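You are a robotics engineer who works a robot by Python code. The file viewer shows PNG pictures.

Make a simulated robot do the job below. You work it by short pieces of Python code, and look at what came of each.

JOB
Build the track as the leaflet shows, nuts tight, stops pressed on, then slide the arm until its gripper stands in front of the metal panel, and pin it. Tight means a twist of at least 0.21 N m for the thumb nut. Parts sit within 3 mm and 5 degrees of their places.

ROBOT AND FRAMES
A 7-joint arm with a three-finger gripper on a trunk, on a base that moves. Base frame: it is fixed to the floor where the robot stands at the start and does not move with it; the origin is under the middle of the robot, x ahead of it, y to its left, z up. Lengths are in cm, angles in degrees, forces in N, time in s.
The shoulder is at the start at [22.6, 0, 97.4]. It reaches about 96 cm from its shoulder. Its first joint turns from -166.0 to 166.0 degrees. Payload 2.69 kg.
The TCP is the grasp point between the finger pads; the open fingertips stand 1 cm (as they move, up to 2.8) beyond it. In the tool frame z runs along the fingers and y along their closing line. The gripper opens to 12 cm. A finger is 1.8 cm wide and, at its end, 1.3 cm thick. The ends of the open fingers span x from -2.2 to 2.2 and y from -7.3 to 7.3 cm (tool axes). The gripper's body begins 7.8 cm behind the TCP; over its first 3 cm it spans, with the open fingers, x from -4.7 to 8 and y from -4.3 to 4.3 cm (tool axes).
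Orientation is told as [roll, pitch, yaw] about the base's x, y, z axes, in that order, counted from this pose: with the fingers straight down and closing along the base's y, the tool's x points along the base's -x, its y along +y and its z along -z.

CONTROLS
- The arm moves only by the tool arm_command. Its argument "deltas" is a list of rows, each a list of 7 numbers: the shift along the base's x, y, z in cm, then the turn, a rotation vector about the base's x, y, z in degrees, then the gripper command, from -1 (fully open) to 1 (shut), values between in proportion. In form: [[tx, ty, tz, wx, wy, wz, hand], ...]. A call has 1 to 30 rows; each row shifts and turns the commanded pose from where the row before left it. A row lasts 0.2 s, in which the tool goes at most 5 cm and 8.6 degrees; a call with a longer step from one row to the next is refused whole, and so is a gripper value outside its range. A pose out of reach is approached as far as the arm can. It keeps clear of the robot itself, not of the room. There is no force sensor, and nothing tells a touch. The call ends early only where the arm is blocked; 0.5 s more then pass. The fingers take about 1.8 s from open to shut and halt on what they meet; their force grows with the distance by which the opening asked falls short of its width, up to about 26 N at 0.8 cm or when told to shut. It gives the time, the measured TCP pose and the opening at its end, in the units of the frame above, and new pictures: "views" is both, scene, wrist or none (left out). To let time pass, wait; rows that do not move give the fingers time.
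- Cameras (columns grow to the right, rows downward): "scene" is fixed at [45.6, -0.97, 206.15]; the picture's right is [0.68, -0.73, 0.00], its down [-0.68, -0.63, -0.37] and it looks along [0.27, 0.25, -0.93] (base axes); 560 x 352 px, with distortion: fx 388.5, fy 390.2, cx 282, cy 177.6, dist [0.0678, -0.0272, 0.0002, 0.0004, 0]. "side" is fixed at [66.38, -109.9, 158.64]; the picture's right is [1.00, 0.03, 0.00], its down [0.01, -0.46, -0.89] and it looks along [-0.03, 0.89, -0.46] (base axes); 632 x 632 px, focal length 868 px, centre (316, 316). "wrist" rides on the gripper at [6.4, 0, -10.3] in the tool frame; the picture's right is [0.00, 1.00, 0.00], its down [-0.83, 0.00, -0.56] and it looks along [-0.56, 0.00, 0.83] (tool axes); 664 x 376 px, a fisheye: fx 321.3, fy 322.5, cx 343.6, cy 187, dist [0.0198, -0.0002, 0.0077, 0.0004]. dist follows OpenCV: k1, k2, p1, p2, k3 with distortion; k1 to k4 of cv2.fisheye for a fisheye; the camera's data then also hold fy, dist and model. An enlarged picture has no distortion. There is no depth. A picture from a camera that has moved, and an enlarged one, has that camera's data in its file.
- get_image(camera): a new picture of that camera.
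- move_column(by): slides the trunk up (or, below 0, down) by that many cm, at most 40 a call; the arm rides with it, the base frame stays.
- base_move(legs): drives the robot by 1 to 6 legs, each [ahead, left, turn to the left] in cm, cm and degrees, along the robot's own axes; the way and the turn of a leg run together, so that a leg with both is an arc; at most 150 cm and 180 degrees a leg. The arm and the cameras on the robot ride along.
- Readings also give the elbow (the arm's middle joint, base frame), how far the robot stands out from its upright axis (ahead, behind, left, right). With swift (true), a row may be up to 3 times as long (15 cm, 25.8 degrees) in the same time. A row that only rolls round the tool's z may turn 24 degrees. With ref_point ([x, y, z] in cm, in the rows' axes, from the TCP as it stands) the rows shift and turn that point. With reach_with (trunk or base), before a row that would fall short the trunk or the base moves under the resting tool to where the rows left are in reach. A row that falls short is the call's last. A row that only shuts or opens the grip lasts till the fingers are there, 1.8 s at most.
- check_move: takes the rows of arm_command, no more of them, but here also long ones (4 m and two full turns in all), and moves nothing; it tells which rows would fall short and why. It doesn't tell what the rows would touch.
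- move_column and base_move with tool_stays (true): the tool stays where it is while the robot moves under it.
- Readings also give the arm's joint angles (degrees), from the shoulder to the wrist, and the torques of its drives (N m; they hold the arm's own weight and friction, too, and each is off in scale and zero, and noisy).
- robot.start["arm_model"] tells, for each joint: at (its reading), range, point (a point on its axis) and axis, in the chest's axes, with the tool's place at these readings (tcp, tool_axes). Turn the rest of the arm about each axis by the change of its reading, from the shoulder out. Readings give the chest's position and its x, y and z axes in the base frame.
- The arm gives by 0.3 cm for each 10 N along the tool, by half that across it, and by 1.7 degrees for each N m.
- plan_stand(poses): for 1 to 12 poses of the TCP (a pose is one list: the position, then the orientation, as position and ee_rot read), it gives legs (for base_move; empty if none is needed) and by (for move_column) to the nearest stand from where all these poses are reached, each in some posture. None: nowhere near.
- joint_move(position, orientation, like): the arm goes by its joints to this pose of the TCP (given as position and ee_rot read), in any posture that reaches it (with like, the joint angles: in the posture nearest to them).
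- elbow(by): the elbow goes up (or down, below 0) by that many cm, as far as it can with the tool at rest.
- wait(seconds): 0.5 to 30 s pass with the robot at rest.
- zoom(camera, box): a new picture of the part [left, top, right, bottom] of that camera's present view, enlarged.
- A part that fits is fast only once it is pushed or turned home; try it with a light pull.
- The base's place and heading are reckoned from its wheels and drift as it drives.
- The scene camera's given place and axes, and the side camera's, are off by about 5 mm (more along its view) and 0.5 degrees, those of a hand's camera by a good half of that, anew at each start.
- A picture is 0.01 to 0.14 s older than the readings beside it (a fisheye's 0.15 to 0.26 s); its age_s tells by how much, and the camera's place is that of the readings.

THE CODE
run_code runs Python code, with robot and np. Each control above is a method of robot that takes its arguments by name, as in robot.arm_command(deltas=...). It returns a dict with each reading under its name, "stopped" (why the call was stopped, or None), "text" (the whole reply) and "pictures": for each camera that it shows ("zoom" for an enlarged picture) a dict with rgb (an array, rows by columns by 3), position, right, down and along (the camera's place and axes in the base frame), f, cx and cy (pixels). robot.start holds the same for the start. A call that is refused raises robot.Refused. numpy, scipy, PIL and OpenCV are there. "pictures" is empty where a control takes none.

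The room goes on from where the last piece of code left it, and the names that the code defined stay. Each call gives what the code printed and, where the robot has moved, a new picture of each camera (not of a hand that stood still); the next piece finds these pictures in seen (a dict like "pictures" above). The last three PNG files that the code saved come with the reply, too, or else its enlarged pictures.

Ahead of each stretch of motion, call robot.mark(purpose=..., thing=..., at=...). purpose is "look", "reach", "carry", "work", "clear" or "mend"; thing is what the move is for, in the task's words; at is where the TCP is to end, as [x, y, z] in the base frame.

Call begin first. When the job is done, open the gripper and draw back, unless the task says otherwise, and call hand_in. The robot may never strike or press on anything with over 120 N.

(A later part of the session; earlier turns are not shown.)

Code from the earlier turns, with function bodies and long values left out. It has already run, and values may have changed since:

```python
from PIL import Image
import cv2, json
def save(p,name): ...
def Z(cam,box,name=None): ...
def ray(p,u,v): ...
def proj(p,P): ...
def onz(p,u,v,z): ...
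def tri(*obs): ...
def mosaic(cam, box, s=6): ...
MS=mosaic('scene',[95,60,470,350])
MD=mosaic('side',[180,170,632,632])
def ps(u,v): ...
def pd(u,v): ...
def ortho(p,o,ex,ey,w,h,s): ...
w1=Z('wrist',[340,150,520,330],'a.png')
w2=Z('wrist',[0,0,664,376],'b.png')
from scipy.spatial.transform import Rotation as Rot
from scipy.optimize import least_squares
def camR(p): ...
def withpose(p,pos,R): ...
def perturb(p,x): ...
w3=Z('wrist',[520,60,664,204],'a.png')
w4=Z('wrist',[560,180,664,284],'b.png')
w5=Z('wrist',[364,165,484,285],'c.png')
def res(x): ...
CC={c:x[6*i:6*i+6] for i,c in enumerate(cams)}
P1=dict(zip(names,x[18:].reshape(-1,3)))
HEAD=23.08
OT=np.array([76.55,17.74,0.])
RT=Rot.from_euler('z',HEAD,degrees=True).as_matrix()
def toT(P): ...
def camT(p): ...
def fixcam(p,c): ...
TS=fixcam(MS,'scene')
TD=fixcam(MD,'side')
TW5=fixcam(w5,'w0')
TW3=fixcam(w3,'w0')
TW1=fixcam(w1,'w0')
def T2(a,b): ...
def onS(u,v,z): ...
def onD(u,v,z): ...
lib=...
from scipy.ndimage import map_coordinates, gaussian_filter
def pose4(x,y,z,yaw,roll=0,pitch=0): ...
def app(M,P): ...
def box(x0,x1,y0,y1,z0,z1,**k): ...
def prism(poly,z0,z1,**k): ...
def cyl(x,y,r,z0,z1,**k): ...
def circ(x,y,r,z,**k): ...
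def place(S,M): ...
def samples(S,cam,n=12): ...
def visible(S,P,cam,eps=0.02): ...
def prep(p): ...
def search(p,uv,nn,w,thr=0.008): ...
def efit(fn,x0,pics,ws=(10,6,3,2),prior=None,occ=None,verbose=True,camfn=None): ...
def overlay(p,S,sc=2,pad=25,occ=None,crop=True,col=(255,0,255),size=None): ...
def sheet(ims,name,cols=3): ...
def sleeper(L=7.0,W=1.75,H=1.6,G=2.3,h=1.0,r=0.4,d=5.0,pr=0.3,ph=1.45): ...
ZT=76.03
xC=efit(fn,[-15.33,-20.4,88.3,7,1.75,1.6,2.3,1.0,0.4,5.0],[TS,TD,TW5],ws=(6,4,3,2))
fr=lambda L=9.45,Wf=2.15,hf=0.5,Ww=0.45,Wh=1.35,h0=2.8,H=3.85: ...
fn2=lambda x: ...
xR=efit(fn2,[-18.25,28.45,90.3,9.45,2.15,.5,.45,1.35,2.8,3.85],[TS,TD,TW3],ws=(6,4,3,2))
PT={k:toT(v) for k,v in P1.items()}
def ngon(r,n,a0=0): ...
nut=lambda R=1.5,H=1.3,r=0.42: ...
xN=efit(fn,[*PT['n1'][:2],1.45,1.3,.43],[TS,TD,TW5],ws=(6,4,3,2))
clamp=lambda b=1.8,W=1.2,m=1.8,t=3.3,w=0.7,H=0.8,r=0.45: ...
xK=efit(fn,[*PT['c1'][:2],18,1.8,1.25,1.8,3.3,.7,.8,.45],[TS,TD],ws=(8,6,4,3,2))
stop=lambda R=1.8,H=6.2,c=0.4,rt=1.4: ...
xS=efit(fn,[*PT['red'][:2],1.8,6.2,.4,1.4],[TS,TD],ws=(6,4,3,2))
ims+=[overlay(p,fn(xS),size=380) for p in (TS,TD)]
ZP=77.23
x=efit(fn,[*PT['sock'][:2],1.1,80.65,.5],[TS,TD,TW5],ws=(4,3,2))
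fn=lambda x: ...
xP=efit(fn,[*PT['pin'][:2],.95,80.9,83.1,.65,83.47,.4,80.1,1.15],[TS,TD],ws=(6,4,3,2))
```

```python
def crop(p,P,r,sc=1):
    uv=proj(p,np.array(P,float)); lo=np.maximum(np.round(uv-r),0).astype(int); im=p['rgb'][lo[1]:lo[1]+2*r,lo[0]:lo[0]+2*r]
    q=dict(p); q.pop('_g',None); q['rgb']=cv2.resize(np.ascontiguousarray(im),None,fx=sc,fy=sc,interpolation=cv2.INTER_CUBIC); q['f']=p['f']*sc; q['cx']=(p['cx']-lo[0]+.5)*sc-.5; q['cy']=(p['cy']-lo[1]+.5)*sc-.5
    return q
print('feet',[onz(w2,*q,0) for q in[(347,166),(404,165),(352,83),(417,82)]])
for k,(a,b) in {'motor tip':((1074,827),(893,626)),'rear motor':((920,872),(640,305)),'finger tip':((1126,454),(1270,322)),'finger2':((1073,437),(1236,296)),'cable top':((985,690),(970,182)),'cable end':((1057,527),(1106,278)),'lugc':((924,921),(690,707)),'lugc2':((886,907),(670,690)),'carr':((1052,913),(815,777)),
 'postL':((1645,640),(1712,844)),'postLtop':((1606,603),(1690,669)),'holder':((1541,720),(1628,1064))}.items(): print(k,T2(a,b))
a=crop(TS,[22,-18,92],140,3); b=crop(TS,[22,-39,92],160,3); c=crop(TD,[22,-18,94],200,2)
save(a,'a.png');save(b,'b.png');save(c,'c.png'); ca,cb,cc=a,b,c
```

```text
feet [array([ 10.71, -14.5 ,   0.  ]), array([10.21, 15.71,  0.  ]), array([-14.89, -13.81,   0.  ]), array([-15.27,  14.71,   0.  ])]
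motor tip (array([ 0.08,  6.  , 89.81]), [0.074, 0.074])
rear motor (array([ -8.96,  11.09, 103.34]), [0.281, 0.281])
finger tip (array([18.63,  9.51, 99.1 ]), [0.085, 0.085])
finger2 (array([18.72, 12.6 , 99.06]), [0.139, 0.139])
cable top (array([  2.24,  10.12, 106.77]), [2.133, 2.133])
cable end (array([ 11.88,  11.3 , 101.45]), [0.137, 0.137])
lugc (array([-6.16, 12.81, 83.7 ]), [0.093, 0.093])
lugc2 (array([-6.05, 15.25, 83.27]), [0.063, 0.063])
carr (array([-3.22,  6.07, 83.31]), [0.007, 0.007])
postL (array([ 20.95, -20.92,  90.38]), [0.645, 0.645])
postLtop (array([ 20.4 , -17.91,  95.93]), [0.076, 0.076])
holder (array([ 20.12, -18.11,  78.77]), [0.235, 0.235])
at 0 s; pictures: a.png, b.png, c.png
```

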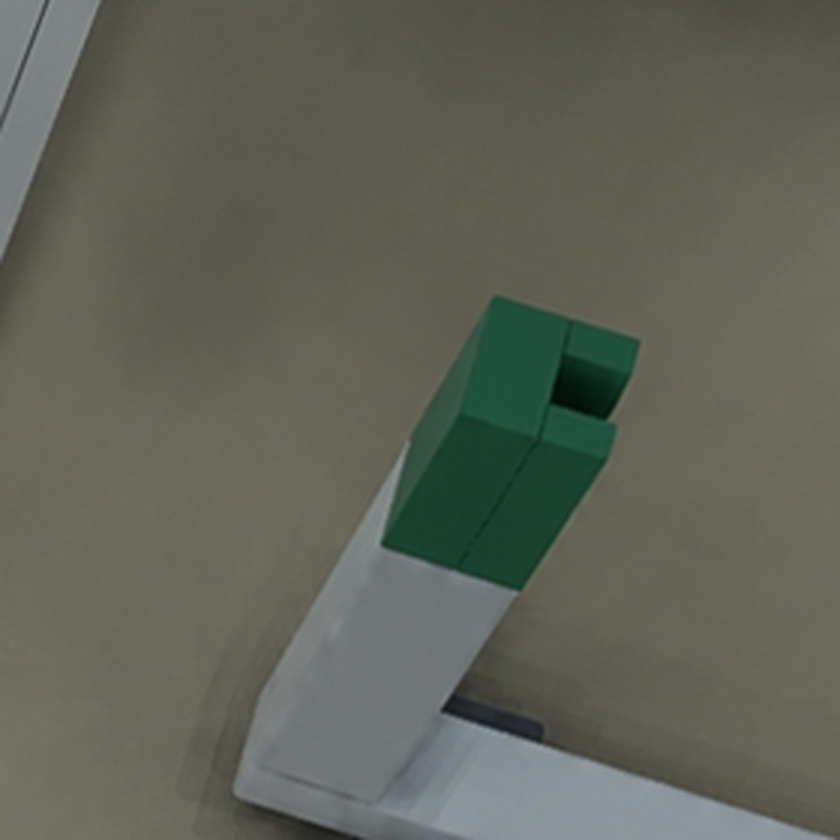

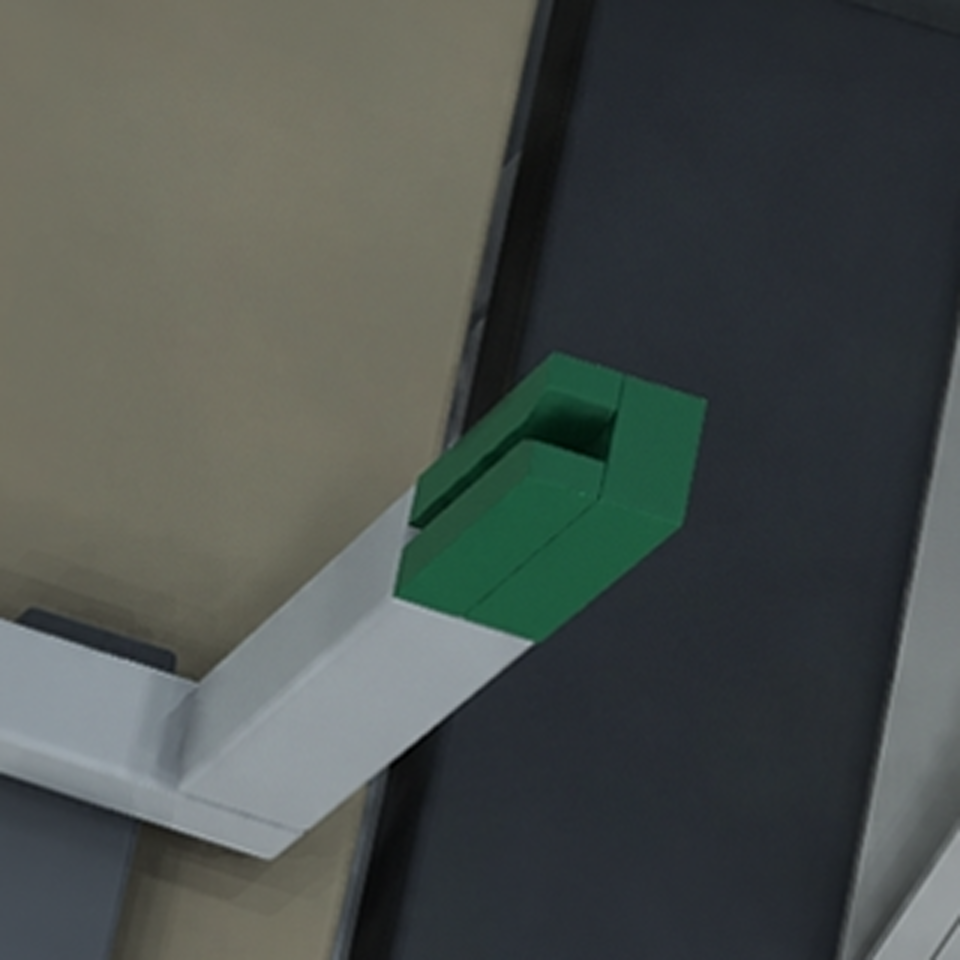

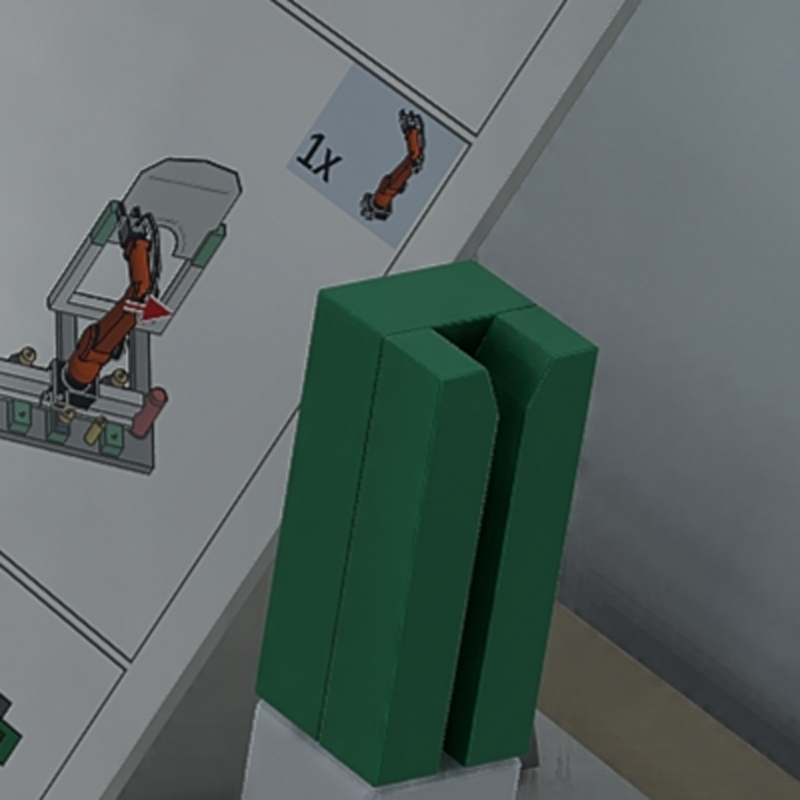

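```python
for q in [(268,593),(335,616),(483,667),(552,690),(635,516),(601,463),(521,418),(421,399),(358,424),(435,577),(385,580),(470,598)]: print(onS(*q,78.12))
print('battens',T2((505,690),(570,505)),onS(320,622,77.9),onS(434,386,77.9),onS(614,443,77.9))
print('post',tri((ca,462,412),(cc,319,291)),tri((ca,496,296),(cc,473,260)),tri((ca,640,341),(cc,598,348)),tri((ca,609,456),(cc,441,379)),tri((ca,522,590),(cc,378,785)))
print([onz(cb,*q,96.0) for q in[(556,352),(626,375),(707,400),(683,525),(599,498)]])
save(crop(TS,[9,51,78],260,2),'a.png'); save(crop(TD,[4,46,78],200,3),'b.png')
```

```text
[ 1.13 61.   78.12]
[ 1.14 56.22 78.12]
[ 1.13 45.81 78.12]
[ 1.17 41.04 78.12]
[14.09 41.02 78.12]
[16.88 44.69 78.12]
[18.16 51.06 78.12]
[17.22 57.94 78.12]
[14.11 61.05 78.12]
[ 5.76 51.39 78.12]
[ 4.49 54.33 78.12]
[ 5.18 48.63 78.12]
battens (array([ 0.14, 43.74, 78.35]), [0.026, 0.026]) [ 0.5  57.04 77.9 ] [18.49 57.66 77.9 ] [18.61 44.57 77.9 ]
post (array([ 20.34, -18.14,  96.  ]), [0.028, 0.028]) (array([ 22.66, -18.16,  96.02]), [0.012, 0.012]) (array([ 22.67, -20.69,  96.01]), [0.008, 0.008]) (array([ 20.35, -20.68,  96.02]), [0.05, 0.05]) (array([ 20.36, -20.7 ,  90.08]), [0.001, 0.001])
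[array([ 22.7 , -38.55,  96.  ]), array([ 22.68, -39.73,  96.  ]), array([ 22.69, -41.08,  96.  ]), array([ 20.33, -41.1 ,  96.  ]), array([ 20.34, -39.7 ,  96.  ])]
at 0 s; pictures: a.png, b.png
```

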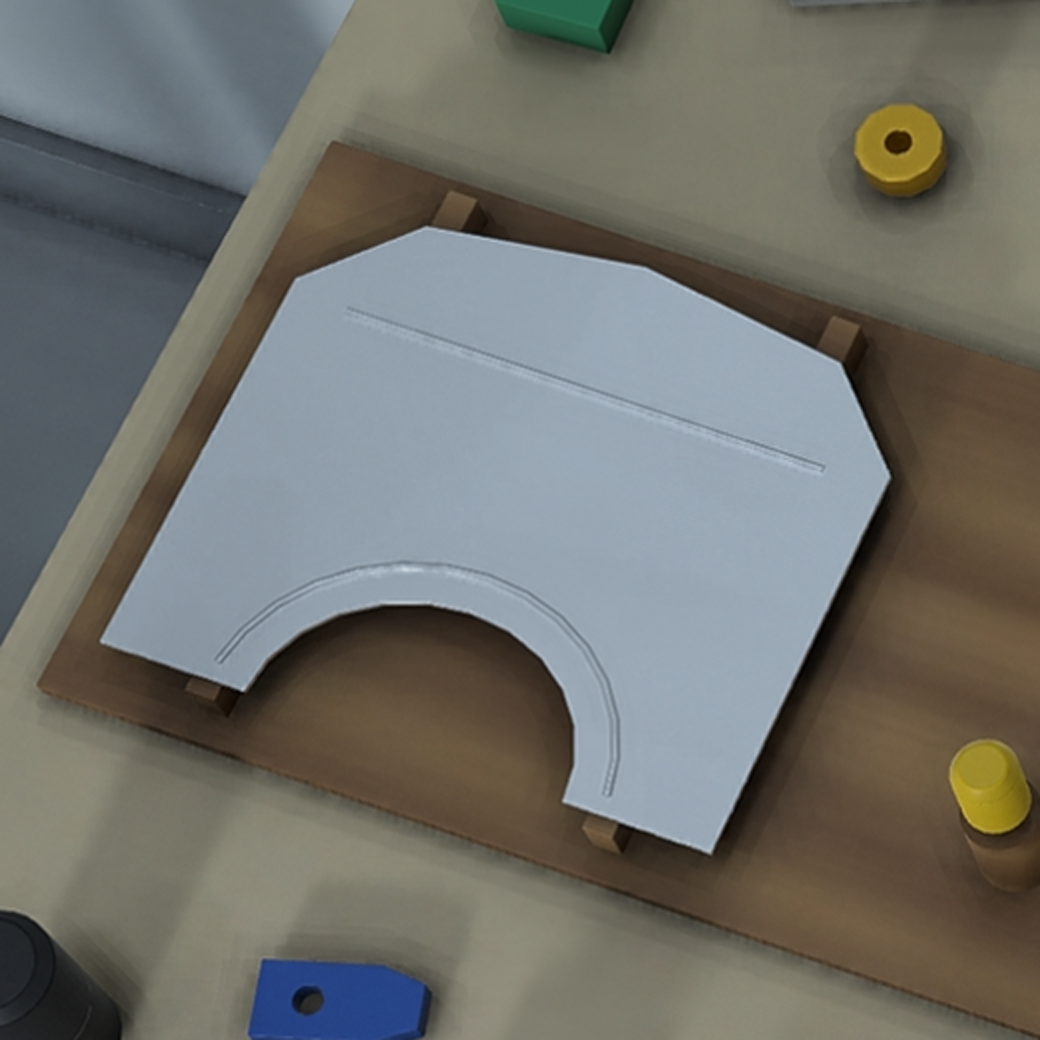

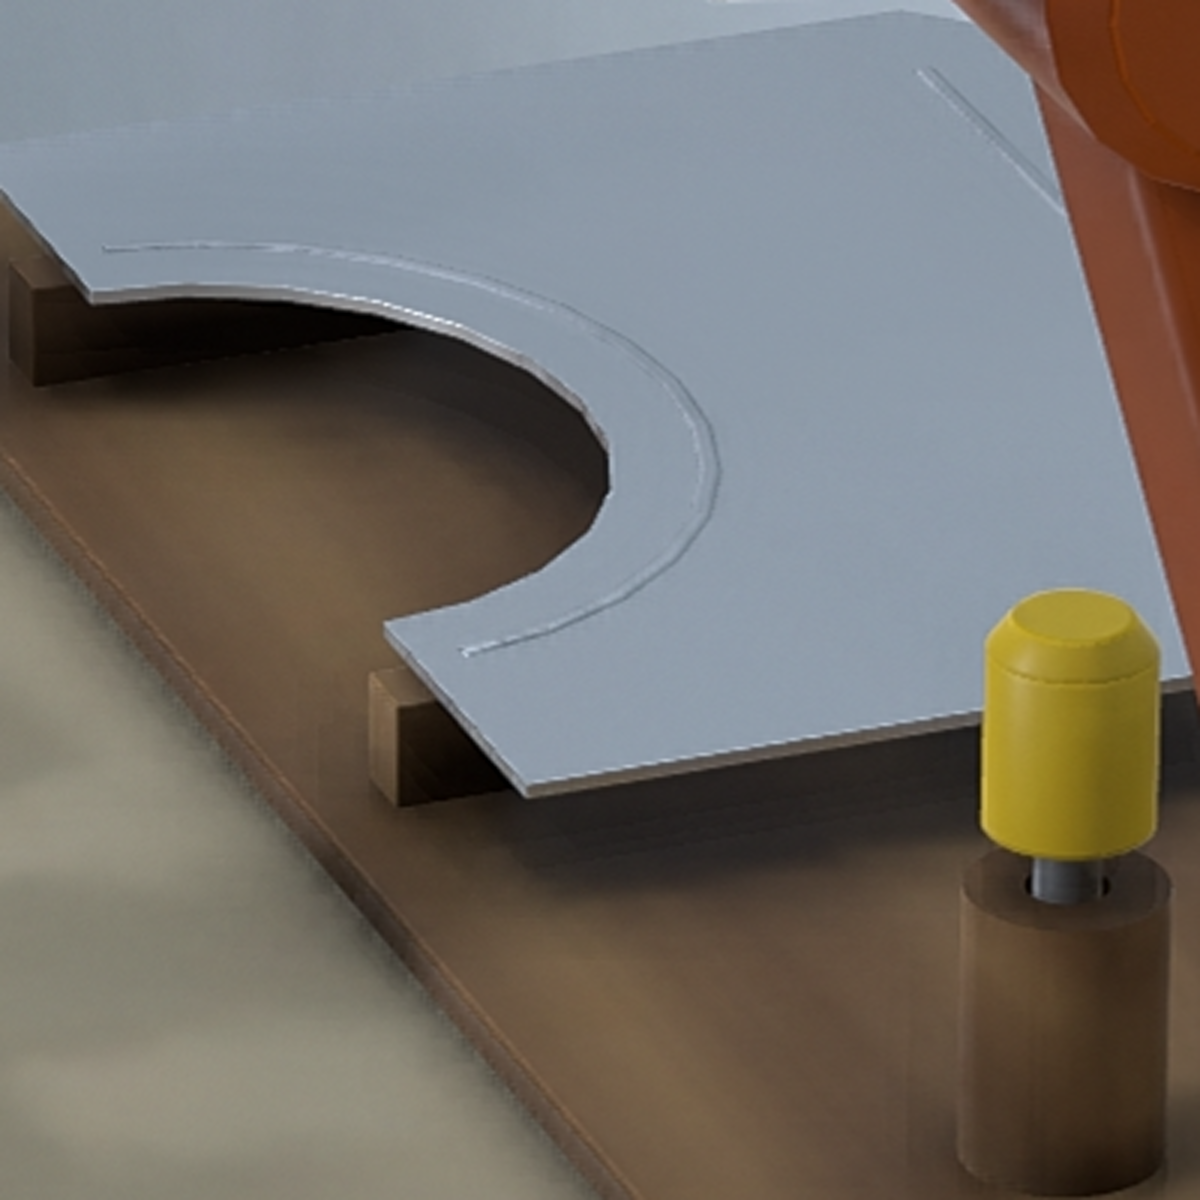

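```python
print('table',[onS(*q,76.0) for q in[(27,953),(500,90),(1988,547),(1760,1603)]])
print('tray',[onS(*q,76.45) for q in[(239,611),(376,361),(838,513),(722,780)]])
S0=fixcam(robot.start['pictures']['scene'],'scene'); 
full=fixcam(Z('scene',[0,0,280,352]),'scene'); print(full['rgb'].shape)
a=fixcam(Z('scene',[0,40,250,196]),'scene'); b=fixcam(Z('scene',[0,196,250,352]),'scene')
im=ortho(S0,[60,160,0],[0,-1,0],[-1,0,0],260,170,3); Image.fromarray(im).save('c.png')
sheet([a['rgb'],b['rgb']],'a.png',1); ra,rb=a,b
rd=fixcam(Z('side',[0,0,632,632]),'side'); 
rd2=fixcam(Z('side',[0,330,302,632],'b.png'),'side')
```

```text
table [array([-24.75,  64.82,  76.  ]), array([42.87, 64.69, 76.  ]), array([ 42.72, -42.81,  76.  ]), array([-24.88, -42.75,  76.  ])]
tray [array([-0.16, 63.04, 76.45]), array([19.53, 62.93, 76.45]), array([19.44, 29.1 , 76.45]), array([-0.29, 29.07, 76.45])]
(350, 560, 3)
at 0 s; pictures: c.png, a.png, b.png
```

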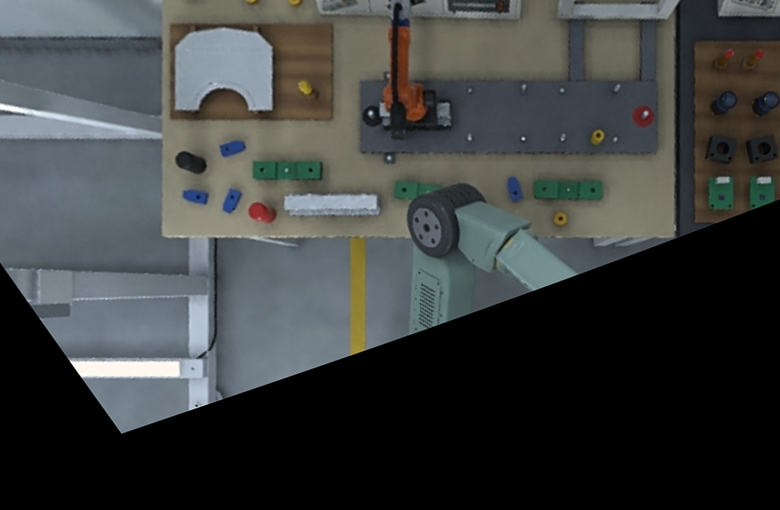

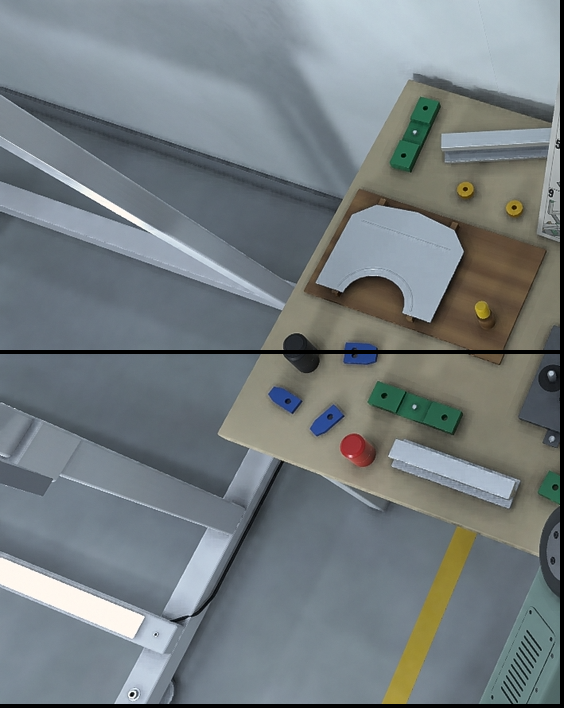

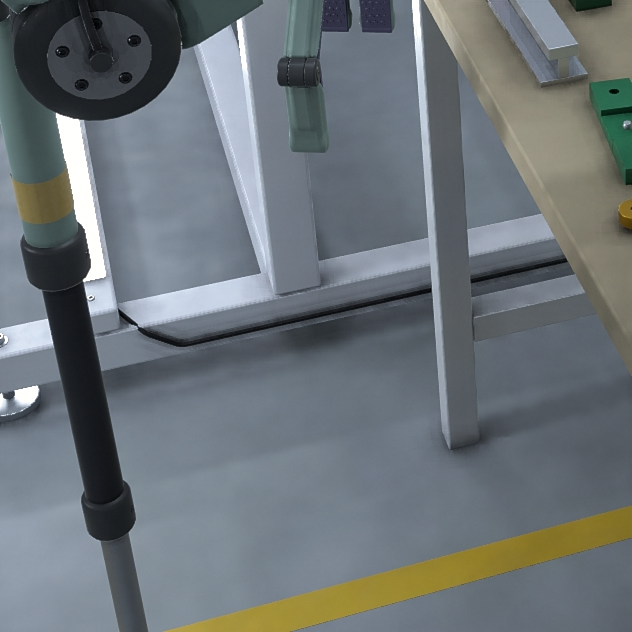

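```python
print('post base',tri((rb,234,533-354),(rd2,275,294)),tri((rb,246,510-354),(rd2,320,287)))
print('lamp end',tri((rb,156,635-354),(rd2,91,298)))
print('foot',onz(rd2,12,410,0),'table leg',onz(rd2,452,448,0),onz(rd2,479,441,0))
for q in[(110,42),(243,38),(100,250),(85,100),(266,190)]:
    o,d=ray(rd,*q); print(q,[ (o+d*(Y-o[1])/d[1]).round(0) for Y in (100,130,160)])
for q in[(0,95),(0,135),(285,308),(0,180)]:
    o,d=ray(ra,*q); print(q,[ (o+d*(z-o[2])/d[2]).round(0) for z in (15,50,80)])
AM=robot.start['arm_model']; Q0=np.array(AM['at']); AX=np.array(AM['axis']); AX/=np.linalg.norm(AX,axis=1)[:,None]; PN=np.array(AM['point']); LIM=np.array(AM['range'])
TA=np.array(AM['tool_axes']).T
def rotm(a,t):
    c,s=np.cos(t),np.sin(t); K=np.array([[0,-a[2],a[1]],[a[2],0,-a[0]],[-a[1],a[0],0]]); return np.eye(3)+s*K+(1-c)*K@K
def fk(q):
    M=np.eye(4); pts=[]
    for i in range(7):
        pts.append(app(M,PN[i])); R=rotm(AX[i],np.radians(q[i]-Q0[i])); D=np.eye(4); D[:3,:3]=R; D[:3,3]=PN[i]-R@PN[i]; M=M@D
    T=np.eye(4); T[:3,:3]=M[:3,:3]@TA; T[:3,3]=app(M,AM['tcp']); return T,np.array(pts)
T,pts=fk([0,0,0,0,0,0,0]); print(T,pts)
T,pts=fk([0,90,0,0,0,0,0]); print(T,pts)
T,pts=fk([0,90,0,90,0,0,0]); print(T,pts)
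```

```text
post base (array([-37.94,  85.55,  10.73]), [0.259, 0.259]) (array([-32.34,  85.65,  10.29]), [0.087, 0.087])
lamp end (array([-61.04,  88.88,  13.91]), [0.095, 0.095])
foot [-72.87  87.61   0.  ] table leg [-21.35  60.63   0.  ] [-17.82  60.67   0.  ]
(110, 42) [array([-30., 100., 122.]), array([-26., 130., 117.]), array([-22., 160., 112.])]
(243, 38) [array([  2., 100., 121.]), array([ 11., 130., 116.]), array([ 20., 160., 111.])]
(100, 250) [array([-38., 100.,  71.]), array([-35., 130.,  59.]), array([-32., 160.,  46.])]
(85, 100) [array([-37., 100., 110.]), array([-34., 130., 103.]), array([-31., 160.,  96.])]
(266, 190) [array([  7., 100.,  82.]), array([ 17., 130.,  71.]), array([ 26., 160.,  60.])]
(0, 95) [array([ 39., 196.,  15.]), array([ 26., 159.,  50.]), array([ 14., 127.,  80.])]
(0, 135) [array([ 29., 189.,  15.]), array([ 17., 153.,  50.]), array([  7., 123.,  80.])]
(285, 308) [array([11., 97., 15.]), array([ 2., 79., 50.]), array([-5., 63., 80.])]
(0, 180) [array([ 18., 181.,  15.]), array([  8., 147.,  50.]), array([ -0., 118.,  80.])]
[[ -1.     0.     0.    10.02]
 [  0.     1.     0.    -0.  ]
 [ -0.     0.    -1.   -95.54]
 [  0.     0.     0.     1.  ]] [[ 10.     0.    10.  ]
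 [ 10.     0.     0.  ]
 [ 10.     0.01 -10.8 ]
 [ 13.54  -0.   -36.  ]
 [ 10.02  -0.   -47.52]
 [ 10.01  -0.   -72.  ]
 [ 10.01  -0.   -79.  ]]
[[  0.     0.     1.   105.54]
 [  0.     1.    -0.    -0.01]
 [ -1.     0.     0.     0.02]
 [  0.     0.     0.     1.  ]] [[10.    0.   10.  ]
 [10.    0.    0.  ]
 [20.8   0.    0.  ]
 [46.   -0.01  3.54]
 [57.52 -0.01  0.02]
 [82.   -0.01  0.01]
 [89.   -0.01  0.01]]
[[ 1.    0.   -0.   49.52]
 [-0.    1.    0.   -0.01]
 [ 0.   -0.    1.   63.07]
 [ 0.    0.    0.    1.  ]] [[10.    0.   10.  ]
 [10.    0.    0.  ]
 [20.8   0.    0.  ]
 [46.   -0.01  3.54]
 [49.52 -0.01 15.06]
 [49.53 -0.01 39.53]
 [49.53 -0.01 46.53]]
at 0 s; pictures: none, as the robot has not moved
```

```python
wl=Z('wrist',[80,120,240,280],'a.png'); wr=Z('wrist',[455,100,635,280],'b.png')
sf=Z('side',[110,305,215,410],'c.png')
r=robot.check_move(deltas=[[20,10,-20,0,0,20,0]]); print(r)
r=robot.plan_stand(poses=[[79,82,79,0,0,23],[76,17,80,0,0,23]]); print(r)
```

```text
{'stopped': None, 'text': 'every row is in reach', 'every row is in reach': '', 'pictures': {}}
{'stopped': None, 'text': 'legs: [[22.5, 30.0, 0.0], [0.0, 0.0, 15.0]]\nby: 0.0', 'legs': [[22.5, 30.0, 0.0], [0.0, 0.0, 15.0]], 'by': 0.0, 'pictures': {}}
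at 0 s; pictures: scene, wrist, side, a.png, b.png, c.png
```

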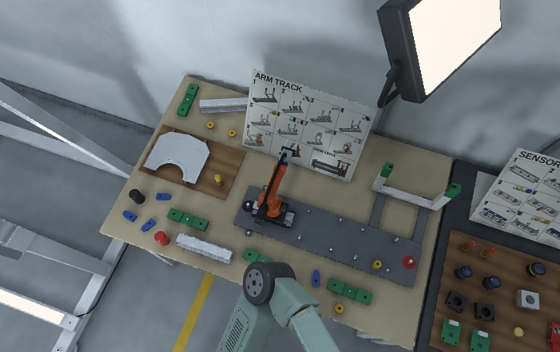

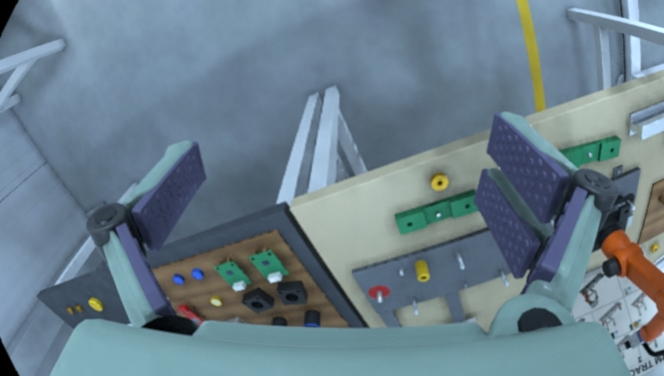

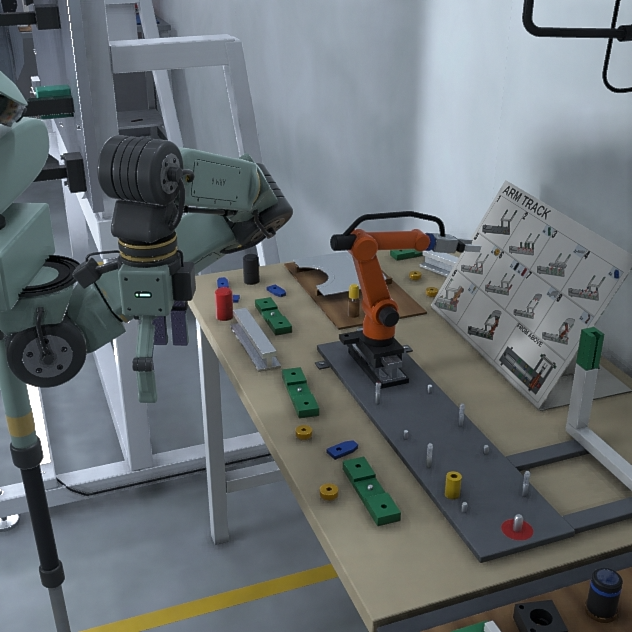

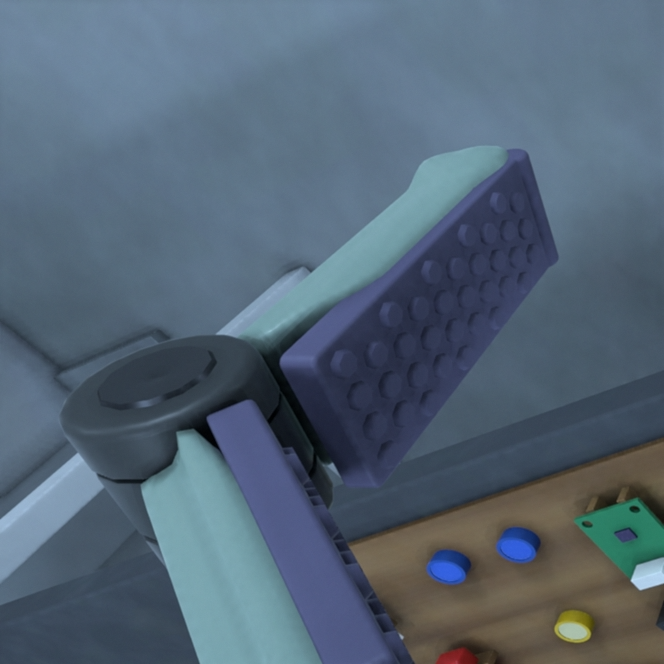

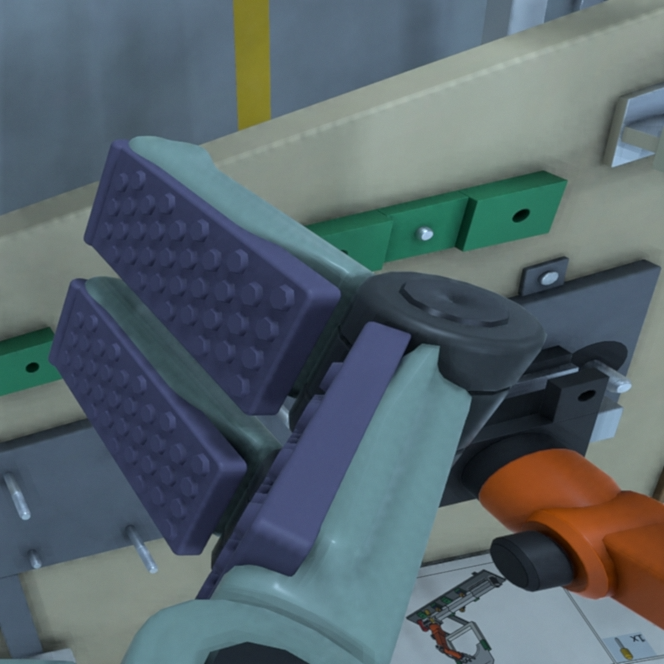

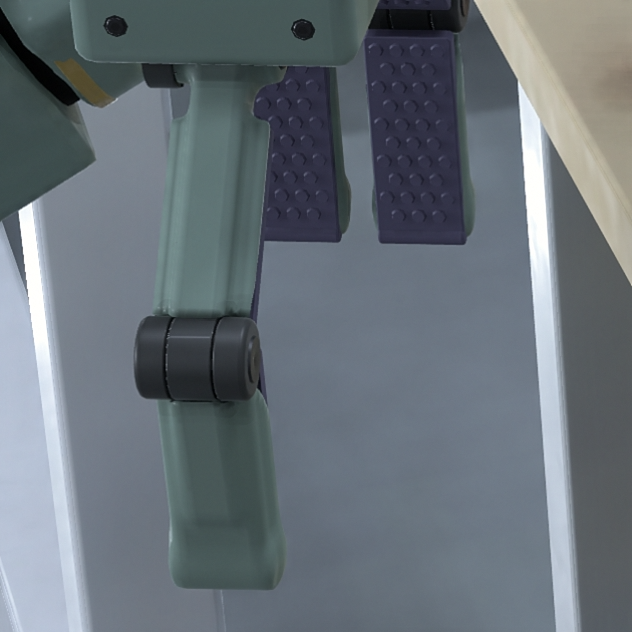

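```python
R0=np.diag([-1.,1,-1])
def toolM(pos,rpy):
    M=np.eye(4); M[:3,:3]=Rot.from_euler('xyz',rpy,degrees=True).as_matrix()@R0; M[:3,3]=pos; return M
def camM(p):
    M=np.eye(4); M[:3,:3]=camR(p); M[:3,3]=p['position']; return M
def setM(p,M): return withpose(p,M[:3,3],M[:3,:3])
a=np.radians(33.82); HE=np.eye(4); HE[:3,:3]=np.array([[0,1,0],[-np.cos(a),0,-np.sin(a)],[-np.sin(a),0,np.cos(a)]]).T; HE[:3,3]=[6.4,0,-10.3]; HE0=HE.copy()
M0=toolM([44.8,-22.38,106.95],[0,0,0])
print(np.linalg.inv(M0)@camM(wl))
def ony(p,u,v,y): o,d=ray(p,u,v); return o+d*(y-o[1])/d[1]
L=setM(wl,HE);Rr=setM(wr,HE)
print('L',[ony(L,*q,-6) for q in[(526,152),(558,261),(380,484),(316,370)]])
print('R',[ony(Rr,*q,6) for q in[(114,143),(84,240),(250,412),(305,305),(72,281),(48,358),(176,552),(220,475)]])
sfB=perturb(sf,CC['side']); sfT=setM(sfB,np.linalg.inv(M0)@camM(sfB))
print('side',[ony(sfT,*q,6) for q in[(380,243),(466,244),(340,241),(366,37),(452,38)]],[ony(sfT,*q,-7.2) for q in[(174,588),(278,589)]])
wB=perturb(wl,CC['w0']); print(np.linalg.inv(M0)@camM(wB))
```

```text
[[  0.    -0.83  -0.56   6.44]
 [  1.     0.     0.    -0.07]
 [  0.    -0.56   0.83 -10.46]
 [  0.     0.     0.     1.  ]]
L [array([ 1.08, -6.  ,  0.9 ]), array([-0.7 , -6.  ,  0.89]), array([-0.44, -6.  , -3.84]), array([ 1.13, -6.  , -3.89])]
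R [array([2.34, 6.  , 0.9 ]), array([0.58, 6.  , 0.94]), array([ 0.8 ,  6.  , -3.84]), array([ 2.28,  6.  , -3.84]), array([-0.24,  6.  ,  0.93]), array([-2.  ,  6.  ,  0.97]), array([-1.75,  6.  , -3.82]), array([-0.21,  6.  , -3.88])]
side [array([-0.12,  6.  ,  1.  ]), array([-1.91,  6.  ,  0.97]), array([0.71, 6.  , 0.97]), array([-0.19,  6.  , -3.78]), array([-1.94,  6.  , -3.8 ])] [array([ 1.21, -7.2 ,  0.92]), array([-0.72, -7.2 ,  0.89])]
[[  0.    -0.83  -0.56   6.53]
 [  1.     0.    -0.    -0.13]
 [  0.    -0.56   0.83 -10.45]
 [  0.     0.     0.     1.  ]]
at 0 s; pictures: none, as the robot has not moved
```

```python
HE=HE0.copy(); HE[:3,3]=[6.22,0,-10.23]
print([ony(TD,*pd(*q),11.1) for q in[(645,305),(770,320),(1015,295),(1120,310),(1260,320),(700,268),(775,198),(968,183),(1085,207),(1106,270),(850,600)]])
print('wall',onS(0,312,0),onS(330,415,0))
SL=lambda: sleeper(7.0,1.79,1.6,2.27,1.0,0.45,5.0,0.3,1.4)
RL=lambda: fr(9.45,2.19,0.56,0.48,1.38,2.6,3.78)
CL=lambda: clamp(1.59,1.19,2.0,3.34,0.69,0.78,0.45)
NT=lambda: [prism(ngon(1.346,12),0.4,1.4,n=3,e='tb'),circ(0,0,0.43,1.4)]
ST=lambda: stop(1.79,6.22,0.4,1.39)
PARTS={}
ims=[]
def fitpart(name,model,x0,pics,ws=(10,6,4,2),z=ZT,show=True):
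    fn=lambda x: place(model(),pose4(x[0],x[1],z,x[2])); print(name,end='')
    x=efit(fn,x0,pics,ws=ws,prior=[3,3,30]); PARTS[name]=x
    if show: ims.append(overlay(pics[0],fn(x),size=300))
fitpart('A',SL,[-11.23,38.23,90],[TS,TD]); 
b1=onD(478,858,77.63);b2=onD(532,982,77.63); fitpart('B',SL,[*((b1+b2)/2)[:2],np.degrees(np.arctan2(*(b1-b2)[1::-1]))],[TD,TW3,TS])
fitpart('C',SL,xC[:3],[TS,TD,TW5])
b1=onS(485.5,277.5,77.63);b2=onS(540,160,77.63); fitpart('D',SL,[*((b1+b2)/2)[:2],np.degrees(np.arctan2(*(b2-b1)[1::-1]))],[TS,TD])
fitpart('rail1',RL,xR[:3],[TS,TD,TW3])
b1=onS(580,241,79.8);b2=onS(848,227,79.8); d=(b2-b1)/np.linalg.norm(b2-b1); fitpart('rail2',RL,[*(b1+9.45*d)[:2],np.degrees(np.arctan2(d[1],d[0]))],[TS,TD],ws=(5,4,3,2))
for k,h,t in(('c1',(1229,1230.5),(1230,1174)),('c2',(364.5,759.5),(418,761)),('c3',(199.5,873),(159,846)),('c4',(303.5,911.5),(263,947))):
    b1=onS(*h,76.8);b2=onS(*t,76.8); fitpart(k,CL,[*b1[:2],np.degrees(np.arctan2(*(b2-b1)[1::-1]))],[TS,TD] if k!='c4' else [TS],ws=(6,4,3,2))
PT['n2']=onD(522,1094,77.43)
for k in('n1','n2','n3','n4'): fitpart(k,NT,[*PT[k][:2],10],[TD,TS] if k!='n2' else [TD],ws=(4,3,2,2))
for k in('red','black'): fitpart(k,ST,[*PT[k][:2],0],[TS,TD],ws=(6,4,3,2))
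sheet(ims,'a.png',4)
```

```text
[array([ -9.04,  11.1 , 103.29]), array([ -3.61,  11.1 , 101.85]), array([  7.41,  11.1 , 101.36]), array([12.4 , 11.1 , 99.97]), array([19.23, 11.1 , 98.52]), array([ -6.71,  11.1 , 104.53]), array([ -3.54,  11.1 , 107.06]), array([  4.96,  11.1 , 106.58]), array([ 10.39,  11.1 , 104.82]), array([ 11.59,  11.1 , 101.88]), array([ 0.46, 11.1 , 88.48])]
wall [ 43.59 144.43   0.  ] [ 44.27 104.72  -0.  ]
A  n [231, 220] med 0.24 x [-11.223, 38.234, 89.731]
B  n [226, 202, 157] med 0.44 x [-15.968, 8.788, 83.243]
C  n [234, 225, 236] med 0.34 x [-15.327, -20.366, 88.402]
D  n [233, 114] med 0.32 x [32.469, 58.431, 2.982]
rail1  n [168, 157, 102] med 0.58 x [-18.232, 28.538, 90.232]
rail2  n [119, 86] med 0.52 x [34.906, 43.685, -66.775]
c1  n [99, 94] med 0.34 x [-15.875, -9.278, 13.244]
c2  n [98, 94] med 0.31 x [-6.669, 50.712, -74.088]
c3  n [91, 77] med 0.22 x [-16.747, 56.94, 78.38]
c4  n [97] med 0.17 x [-16.78, 49.788, 155.179]
n1  n [79, 82] med 0.32 x [-21.277, -18.733, 7.561]
n2  n [81] med 0.7 x [-19.54, -3.141, 11.834]
n3  n [82, 79] med 0.43 x [25.103, 45.765, 6.957]
n4  n [81, 82] med 0.4 x [24.621, 36.733, 12.768]
red  n [95, 90] med 0.45 x [-20.278, 42.66, -1.198]
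black  n [95, 88] med 0.35 x [-9.993, 57.379, -1.442]
at 0 s; pictures: a.png
```

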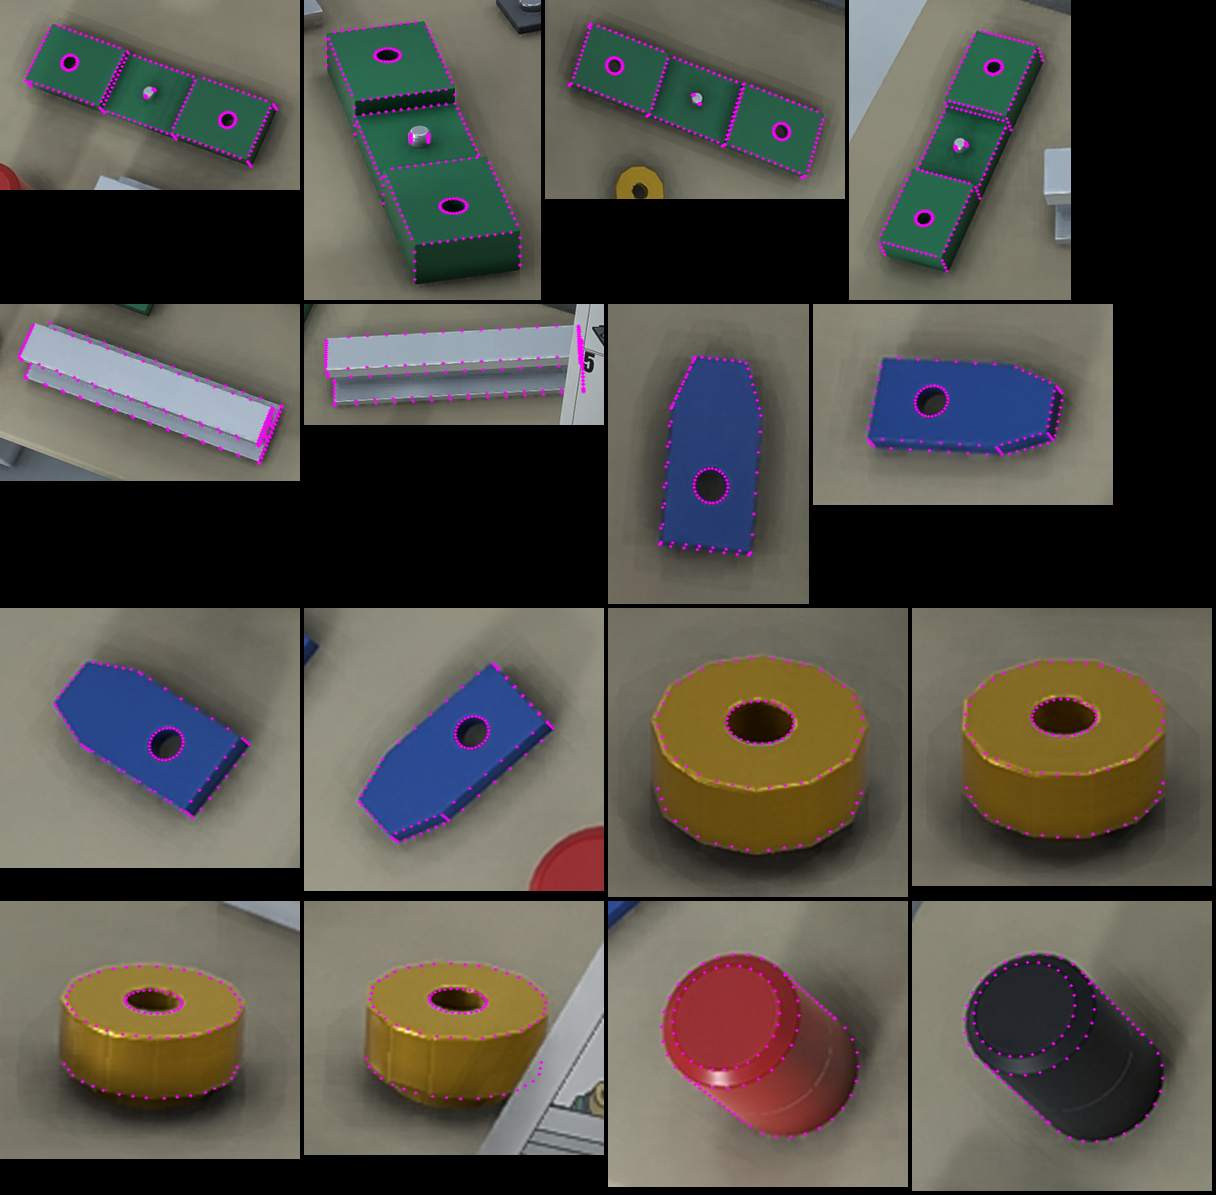

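```python
lib2=r'''
def inv(M): return np.linalg.inv(M)
def rv(R): return np.degrees(Rot.from_matrix(R).as_rotvec())
def rpy(M): return Rot.from_matrix(M[:3,:3]@R0).as_euler('xyz',degrees=True)
def desc(M): return np.r_[M[:3,3],rpy(M)].round(2).tolist()
def H(x,y,z,yaw,roll=0,pitch=0): return toolM([x,y,z],[roll,pitch,yaw])
def chestM(r):
    M=np.eye(4); M[:3,:3]=np.array(r['chest axes']).T; U,_,Vt=np.linalg.svd(M[:3,:3]); M[:3,:3]=U@Vt; M[:3,3]=r['chest position']
    h=r['robot x, y, heading'][2]; M[:3,:3]=Rot.from_euler('z',h,degrees=True).as_matrix(); return M
def jac(q):
    M=np.eye(4); A=[];P=[]
    for i in range(7):
        A.append(M[:3,:3]@AX[i]); P.append(app(M,PN[i])); R=rotm(AX[i],np.radians(q[i]-Q0[i])); D=np.eye(4); D[:3,:3]=R; D[:3,3]=PN[i]-R@PN[i]; M=M@D
    T=np.eye(4); T[:3,:3]=M[:3,:3]@TA; T[:3,3]=app(M,AM['tcp']); A=np.array(A);P=np.array(P)
    return T,P,np.concatenate([np.cross(A,T[:3,3]-P).T/40,A.T])
def ik(q,Tt,it=25):
    q=np.array(q,float)
    for _ in range(it):
        T,P,J=jac(q); e=np.r_[(Tt[:3,3]-T[:3,3])/40,np.radians(rv(Tt[:3,:3]@T[:3,:3].T))]
        if np.abs(e).max()<2e-4: break
        free=np.ones(7,bool)
        for _ in range(3):
            Jf=J*free; dq=np.degrees(Jf.T@np.linalg.solve(Jf@Jf.T+1e-4*np.eye(6),e))
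            bad=((q+dq>LIM[:,1])&(dq>0))|((q+dq<LIM[:,0])&(dq<0))
            if not (bad&free).any(): break
            free&=~bad
        q=np.clip(q+dq*min(1,10/np.abs(dq).max()),LIM[:,0],LIM[:,1])
    return q,np.abs(e).max()*40
def segpts(a,b,r,step=1.5):
    a=np.array(a,float);b=np.array(b,float); n=max(int(np.linalg.norm(b-a)/step),1)+1; return np.c_[a+np.linspace(0,1,n)[:,None]*(b-a),np.full(n,r)]
YM=11.1
def obstacles():
    y=YM; O={}
    O['model']=np.concatenate([segpts([0,y,84],[0,y,89.8],2.9,1),segpts([0,y-3.6,89.8],[0,y,89.8],1.9,.7),segpts([0,y,89.8],[-3.6,y,101.9],2.3,1),segpts([-7.6,y,103],[-3.6,y,101.9],1.9,.7),segpts([-3.6,y,101.9],[12,y,100],2.3,1),segpts([12,y,100],[17.5,y,98.8],2.5,1),
      segpts([-6.7,y,104.5],[-3.5,y,107.1],.6,.7),segpts([-3.5,y,107.1],[5,y,106.6],.6,.7),segpts([5,y,106.6],[10.4,y,104.8],.6,.7),segpts([10.4,y,104.8],[11.6,y,102],.6,.7)])
    O['leaflet']=np.concatenate([segpts([21.5,yy,76.3],[36.6,yy,102.5],.3) for yy in np.linspace(-10.5,31.5,22)])
    O['posts']=np.concatenate([segpts([21.5,yy,78],[21.5,yy,95],1.7,1) for yy in(-19.4,-39.8)])
    return O
def bodypts(q,C):
    T,P=fk(q); T=C@T; P=app(C,P); B={}
    B['upper']=segpts(P[1],P[3],6.5,3); B['elbow']=np.array([[*P[3],7.3]]); B['fore']=np.concatenate([segpts(P[3],P[4],5.8,3),segpts(P[4],P[5],4.9,2)]); 
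    B['wrist']=np.concatenate([[[*P[5],5.1]],segpts(P[5],app(T,[0,0,-15]),4.2,2)])
    B['hand']=np.array([[*app(T,[x,y,z]),1.0] for x in(-3.7,-1,2) for y in(-3.3,0,3.3) for z in(-8.8,-11,-13.5)]+[[*app(T,[6.6,y,-11]),1.9] for y in(-1,1)])
    return B
def clearance(q,C,O=None):
    O=O or obstacles(); best=(99,'','')
    for bn,b in bodypts(q,C).items():
        for on,o in O.items():
            d=(np.linalg.norm(b[:,None,:3]-o[None,:,:3],axis=-1)-b[:,None,3]-o[None,:,3]).min()
            if d<best[0]: best=(round(float(d),1),bn,on)
    return best
def upd(r):
    global LAST
    LAST=r; return r
def cur(): return TB@CMD
def g2c(gap): return float(np.clip(1-gap/6,-1,1))
def path(wps,v=4.0,w=8.0,blend=3.0,slow=True,M0=None,g0=None):
    # wps: (pose in table frame, gap or None[, speed]); rounded corners, eased ends
    Ms=[cur() if M0 is None else M0]+[a[0] for a in wps]; gs=[GAP if g0 is None else g0]
    for a in wps: gs.append(gs[-1] if a[1] is None else a[1])
    Pp=[];Qq=[];Gg=[];Vv=[]
    for i in range(len(wps)):
        A,B=Ms[i],Ms[i+1]; d=np.linalg.norm(B[:3,3]-A[:3,3]); r=Rot.from_matrix(B[:3,:3]@A[:3,:3].T).as_rotvec(); vi=wps[i][2] if len(wps[i])>2 else v
        dur=max(d/vi,np.degrees(np.linalg.norm(r))/w,abs(gs[i+1]-gs[i])/1.5,0.05); n=max(int(np.ceil(dur*20)),1); s=(np.arange(n)+1)/n
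        Pp.append(A[:3,3]+s[:,None]*(B[:3,3]-A[:3,3])); Qq.append((Rot.from_rotvec(s[:,None]*r)*Rot.from_matrix(A[:3,:3])).as_matrix()); Gg.append(gs[i]+s*(gs[i+1]-gs[i]))
    Pp=np.concatenate(Pp);Qq=np.concatenate(Qq);Gg=np.concatenate(Gg)
    k=int(blend*10)+1
    def sm(X,a):
        X=np.concatenate([np.repeat(a[None],k,0),X,np.repeat(X[-1:],k,0)]); c=np.cumsum(X,0); return (c[k:]-c[:-k])/k
    Pp=sm(Pp,Ms[0][:3,3]);Qq=sm(Qq,Ms[0][:3,:3]);Gg=sm(Gg,np.array(gs[0],float))
    n=int(np.ceil(len(Pp)/20)); out=[]
    for j in np.round((np.arange(n)+1)/n*len(Pp)).astype(int)-1:
        M=np.eye(4); U,_,Vt=np.linalg.svd(Qq[j]); M[:3,:3]=U@Vt; M[:3,3]=Pp[j]; out.append((M,float(Gg[j])))
    return out
def rowsof(pl):
    rows=[];A=CMD; Bi=inv(TB)
    for M,g in pl:
        B=Bi@M; rows.append([*(B[:3,3]-A[:3,3]),*rv(B[:3,:3]@A[:3,:3].T),g2c(g)]); A=B
    return [[float(a) for a in r] for r in rows]
def sim(pl,q=None,C=None,every=0):
    q=np.array(LAST['joint angles'] if q is None else q,float); C=TB@chestM(LAST) if C is None else C; O=obstacles(); worst=(99,); we=0
    for i,(M,g) in enumerate(pl):
        q,e=ik(q,inv(C)@M); c=clearance(q,C,O); we=max(we,e)
        if c[0]<worst[0]: worst=(*c,i)
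        if every and i%every==0: print('   ',i,M[:3,3].round(0),q.round(0),c)
    print(' sim rows',len(pl),'q',q.round(0),'elbow',app(C,fk(q)[1][3]).round(0),'err',round(we,2),'worst',worst,'end',c)
    return q
def check(pl):
    rows=rowsof(pl[::max(1,int(np.ceil(len(pl)/29)))]+[pl[-1]]); t=robot.check_move(deltas=rows)['text']; print(' check:',t); return t
def status(r):
    M=TB@toolM(r['position'],r['ee_rot']); C=TB@chestM(r)
    print(' t',r['time_s'],'stop',r['stopped'],'read',desc(M),'cmd',desc(cur()),'gap',r['finger_gap'],'\n  q',r['joint angles'],'tq',r['joint torques'],'elbow',app(TB,r['elbow']).round(0),'chestz',r['chest position'][2],clearance(r['joint angles'],C))
def run(pl,quiet=False):
    global CMD,GAP
    n=int(np.ceil(len(pl)/30)); cuts=np.round(np.linspace(0,len(pl),n+1)).astype(int)
    for a,b in zip(cuts[:-1],cuts[1:]):
        part=pl[a:b]; r=upd(robot.arm_command(deltas=rowsof(part))); CMD=inv(TB)@part[-1][0]; GAP=part[-1][1]
        if r['stopped']:
            print('STOPPED',r['text']); CMD=toolM(r['position'],r['ee_rot']); status(r); raise RuntimeError('stopped')
    if not quiet: status(r)
    return r
def mark(purpose,thing,M):
    P=M[:3,3] if np.ndim(M)==2 else np.array(M,float); robot.mark(purpose=purpose,thing=thing,at=[round(float(a),1) for a in app(inv(TB),P)])
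def baseT(r=None):
    x,y,h=(r or LAST)['robot x, y, heading']; return TB@pose4(x,y,0,h)
def legto(x,y,h,B=None):
    B=baseT() if B is None else B; D=inv(B)@pose4(x,y,B[2,3],h); th=np.arctan2(D[1,0],D[0,0]); d=D[:2,3]
    if abs(th)>1e-6: d=np.linalg.solve(np.array([[np.sin(th),-(1-np.cos(th))],[1-np.cos(th),np.sin(th)]])/th,d)
    return [float(d[0]),float(d[1]),float(np.degrees(th))]
def drive(*targets):
    global CMD
    B=baseT(); legs=[]
    for t in targets: legs.append(legto(*t,B=B)); B=pose4(t[0],t[1],B[2,3],t[2])
    r=upd(robot.base_move(legs=legs)); CMD=toolM(r['position'],r['ee_rot']); B=baseT()
    print(' base',B[:2,3].round(2),round(np.degrees(np.arctan2(B[1,0],B[0,0])),2),r['stopped']); status(r); return r
'''
exec(lib2)
LAST=robot.start; CMD=toolM([44.8,-22.38,106.95],[0,0,0]); GAP=12.0
TB=camM(TW5)@inv(HE)@inv(CMD); print(desc(cur()),TB.round(3))
TB=pose4(*TB[:3,3],np.degrees(np.arctan2(TB[1,0],TB[0,0]))); TB[:3,3]+=(camM(TW5)@inv(HE))[:3,3]-(TB@CMD)[:3,3]; print(TB.round(3),desc(cur()))
Cn=pose4(-69.6+12.6,-20,97.3,0); Mn=Cn@fk(Q0)[0]
pl=path([(H(-15.3,-20.4,88,88.4),6),(H(-15.3,-20.4,79,88.4),6),(H(-15.3,-20.4,88,88.4),4),(H(0,-30,88,180),4),(H(0,-30,80,180),4),(H(0,-30,88,180),4),(H(-16,8.8,88,83),4),(H(-16,8.8,79,83),4),(H(-16,8.8,88,83),4),(H(-8,-2,88,130),4),(H(0,0,88,180),4),(H(0,0,80,180),4)],M0=Mn)
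sim(pl,Q0,Cn,every=6); print(legto(-69.6,-20,0))
```

```text
[-45.28, -24.48, 107.17, -0.2, -0.02, -22.94] [[  0.92   0.39   0.   -77.93]
 [ -0.39   0.92   0.    13.24]
 [  0.    -0.     1.     0.13]
 [  0.     0.     0.     1.  ]]
[[  0.92   0.39   0.   -77.81]
 [ -0.39   0.92  -0.    13.59]
 [ -0.     0.     1.     0.22]
 [  0.     0.     0.     1.  ]] [-45.28, -24.48, 107.17, 0.0, 0.0, -22.94]
    0 [-25. -42. 106.] [-24. 116.  50. 114.  48. 111.  70.] (16.6, 'elbow', 'model')
    6 [-19. -30.  96.] [-52. 108.  56. 130.  54. 102.  43.] (9.7, 'elbow', 'model')
    12 [-15. -20.  84.] [-70. 100.  75. 137.  72.  92.  23.] (11.3, 'fore', 'model')
    18 [-12. -22.  88.] [-64. 107.  73. 128.  66.  92.   5.] (11.8, 'fore', 'model')
    24 [ -4. -27.  88.] [-51. 115.  85. 113.  64.  85. -38.] (11.6, 'elbow', 'model')
    30 [  0. -30.  84.] [-42. 115.  95. 106.  66.  79. -60.] (10.6, 'elbow', 'model')
    36 [ -6. -15.  88.] [-71. 111.  80. 117.  67.  89. -10.] (11.2, 'fore', 'model')
    42 [-14.   4.  88.] [-97.  98.  73. 118.  74. 101.  62.] (1.8, 'hand', 'model')
    48 [-16.   8.  87.] [-100.   96.   73.  115.   77.  103.   77.] (2.1, 'hand', 'model')
    54 [-8. -2. 88.] [-84. 104.  77. 113.  72.  95.  17.] (5.1, 'hand', 'model')
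    60 [-0. -0. 87.] [-74. 109.  86.  98.  71.  91. -22.] (3.8, 'fore', 'model')
 sim rows 64 q [-74. 104.  92. 101.  77.  85. -26.] elbow [-34.  13. 106.] err 0.01 worst (0.0, 'fore', 'model', 63) end (0.0, 'fore', 'model')
[14.708042102111476, -31.722305195504603, 23.04443384892498]
at 0 s; pictures: none, as the robot has not moved
```

```python
mark('reach','sleeper',[-15.3,-20.4,79])
r=drive((-68.6,-20,0))
print({k:v for k,v in r['pictures']['scene'].items() if k!='rgb'})
```

```text
base [-68.82 -19.93] -0.44 None
 t 3.2 stop None read [-24.27, -42.98, 107.19, 0.0, 0.0, -0.54] cmd [-24.27, -42.98, 107.19, 0.0, 0.0, -0.54] gap 12.01 
  q [-22.3, 116.0, 50.0, 112.7, 47.6, 111.3, 71.6] tq [-0.19, 10.53, -6.77, -3.82, 0.06, -0.03, -0.02] elbow [-16. -11. 115.] chestz 97.44 (17.7, 'elbow', 'model')
{'position': array([ 45.6 ,  -0.96, 206.15]), 'right': array([ 0.68, -0.73,  0.  ]), 'down': array([-0.68, -0.63, -0.37]), 'along': array([ 0.27,  0.25, -0.93]), 'f': 388.5, 'cx': 282.0, 'cy': 177.6, 'fy': 390.2, 'dist': array([ 0.07, -0.03,  0.  ,  0.  ,  0.  ]), 'model': 'radial', 'age_s': 0.119}
at 3 s; pictures: scene, wrist, side
```

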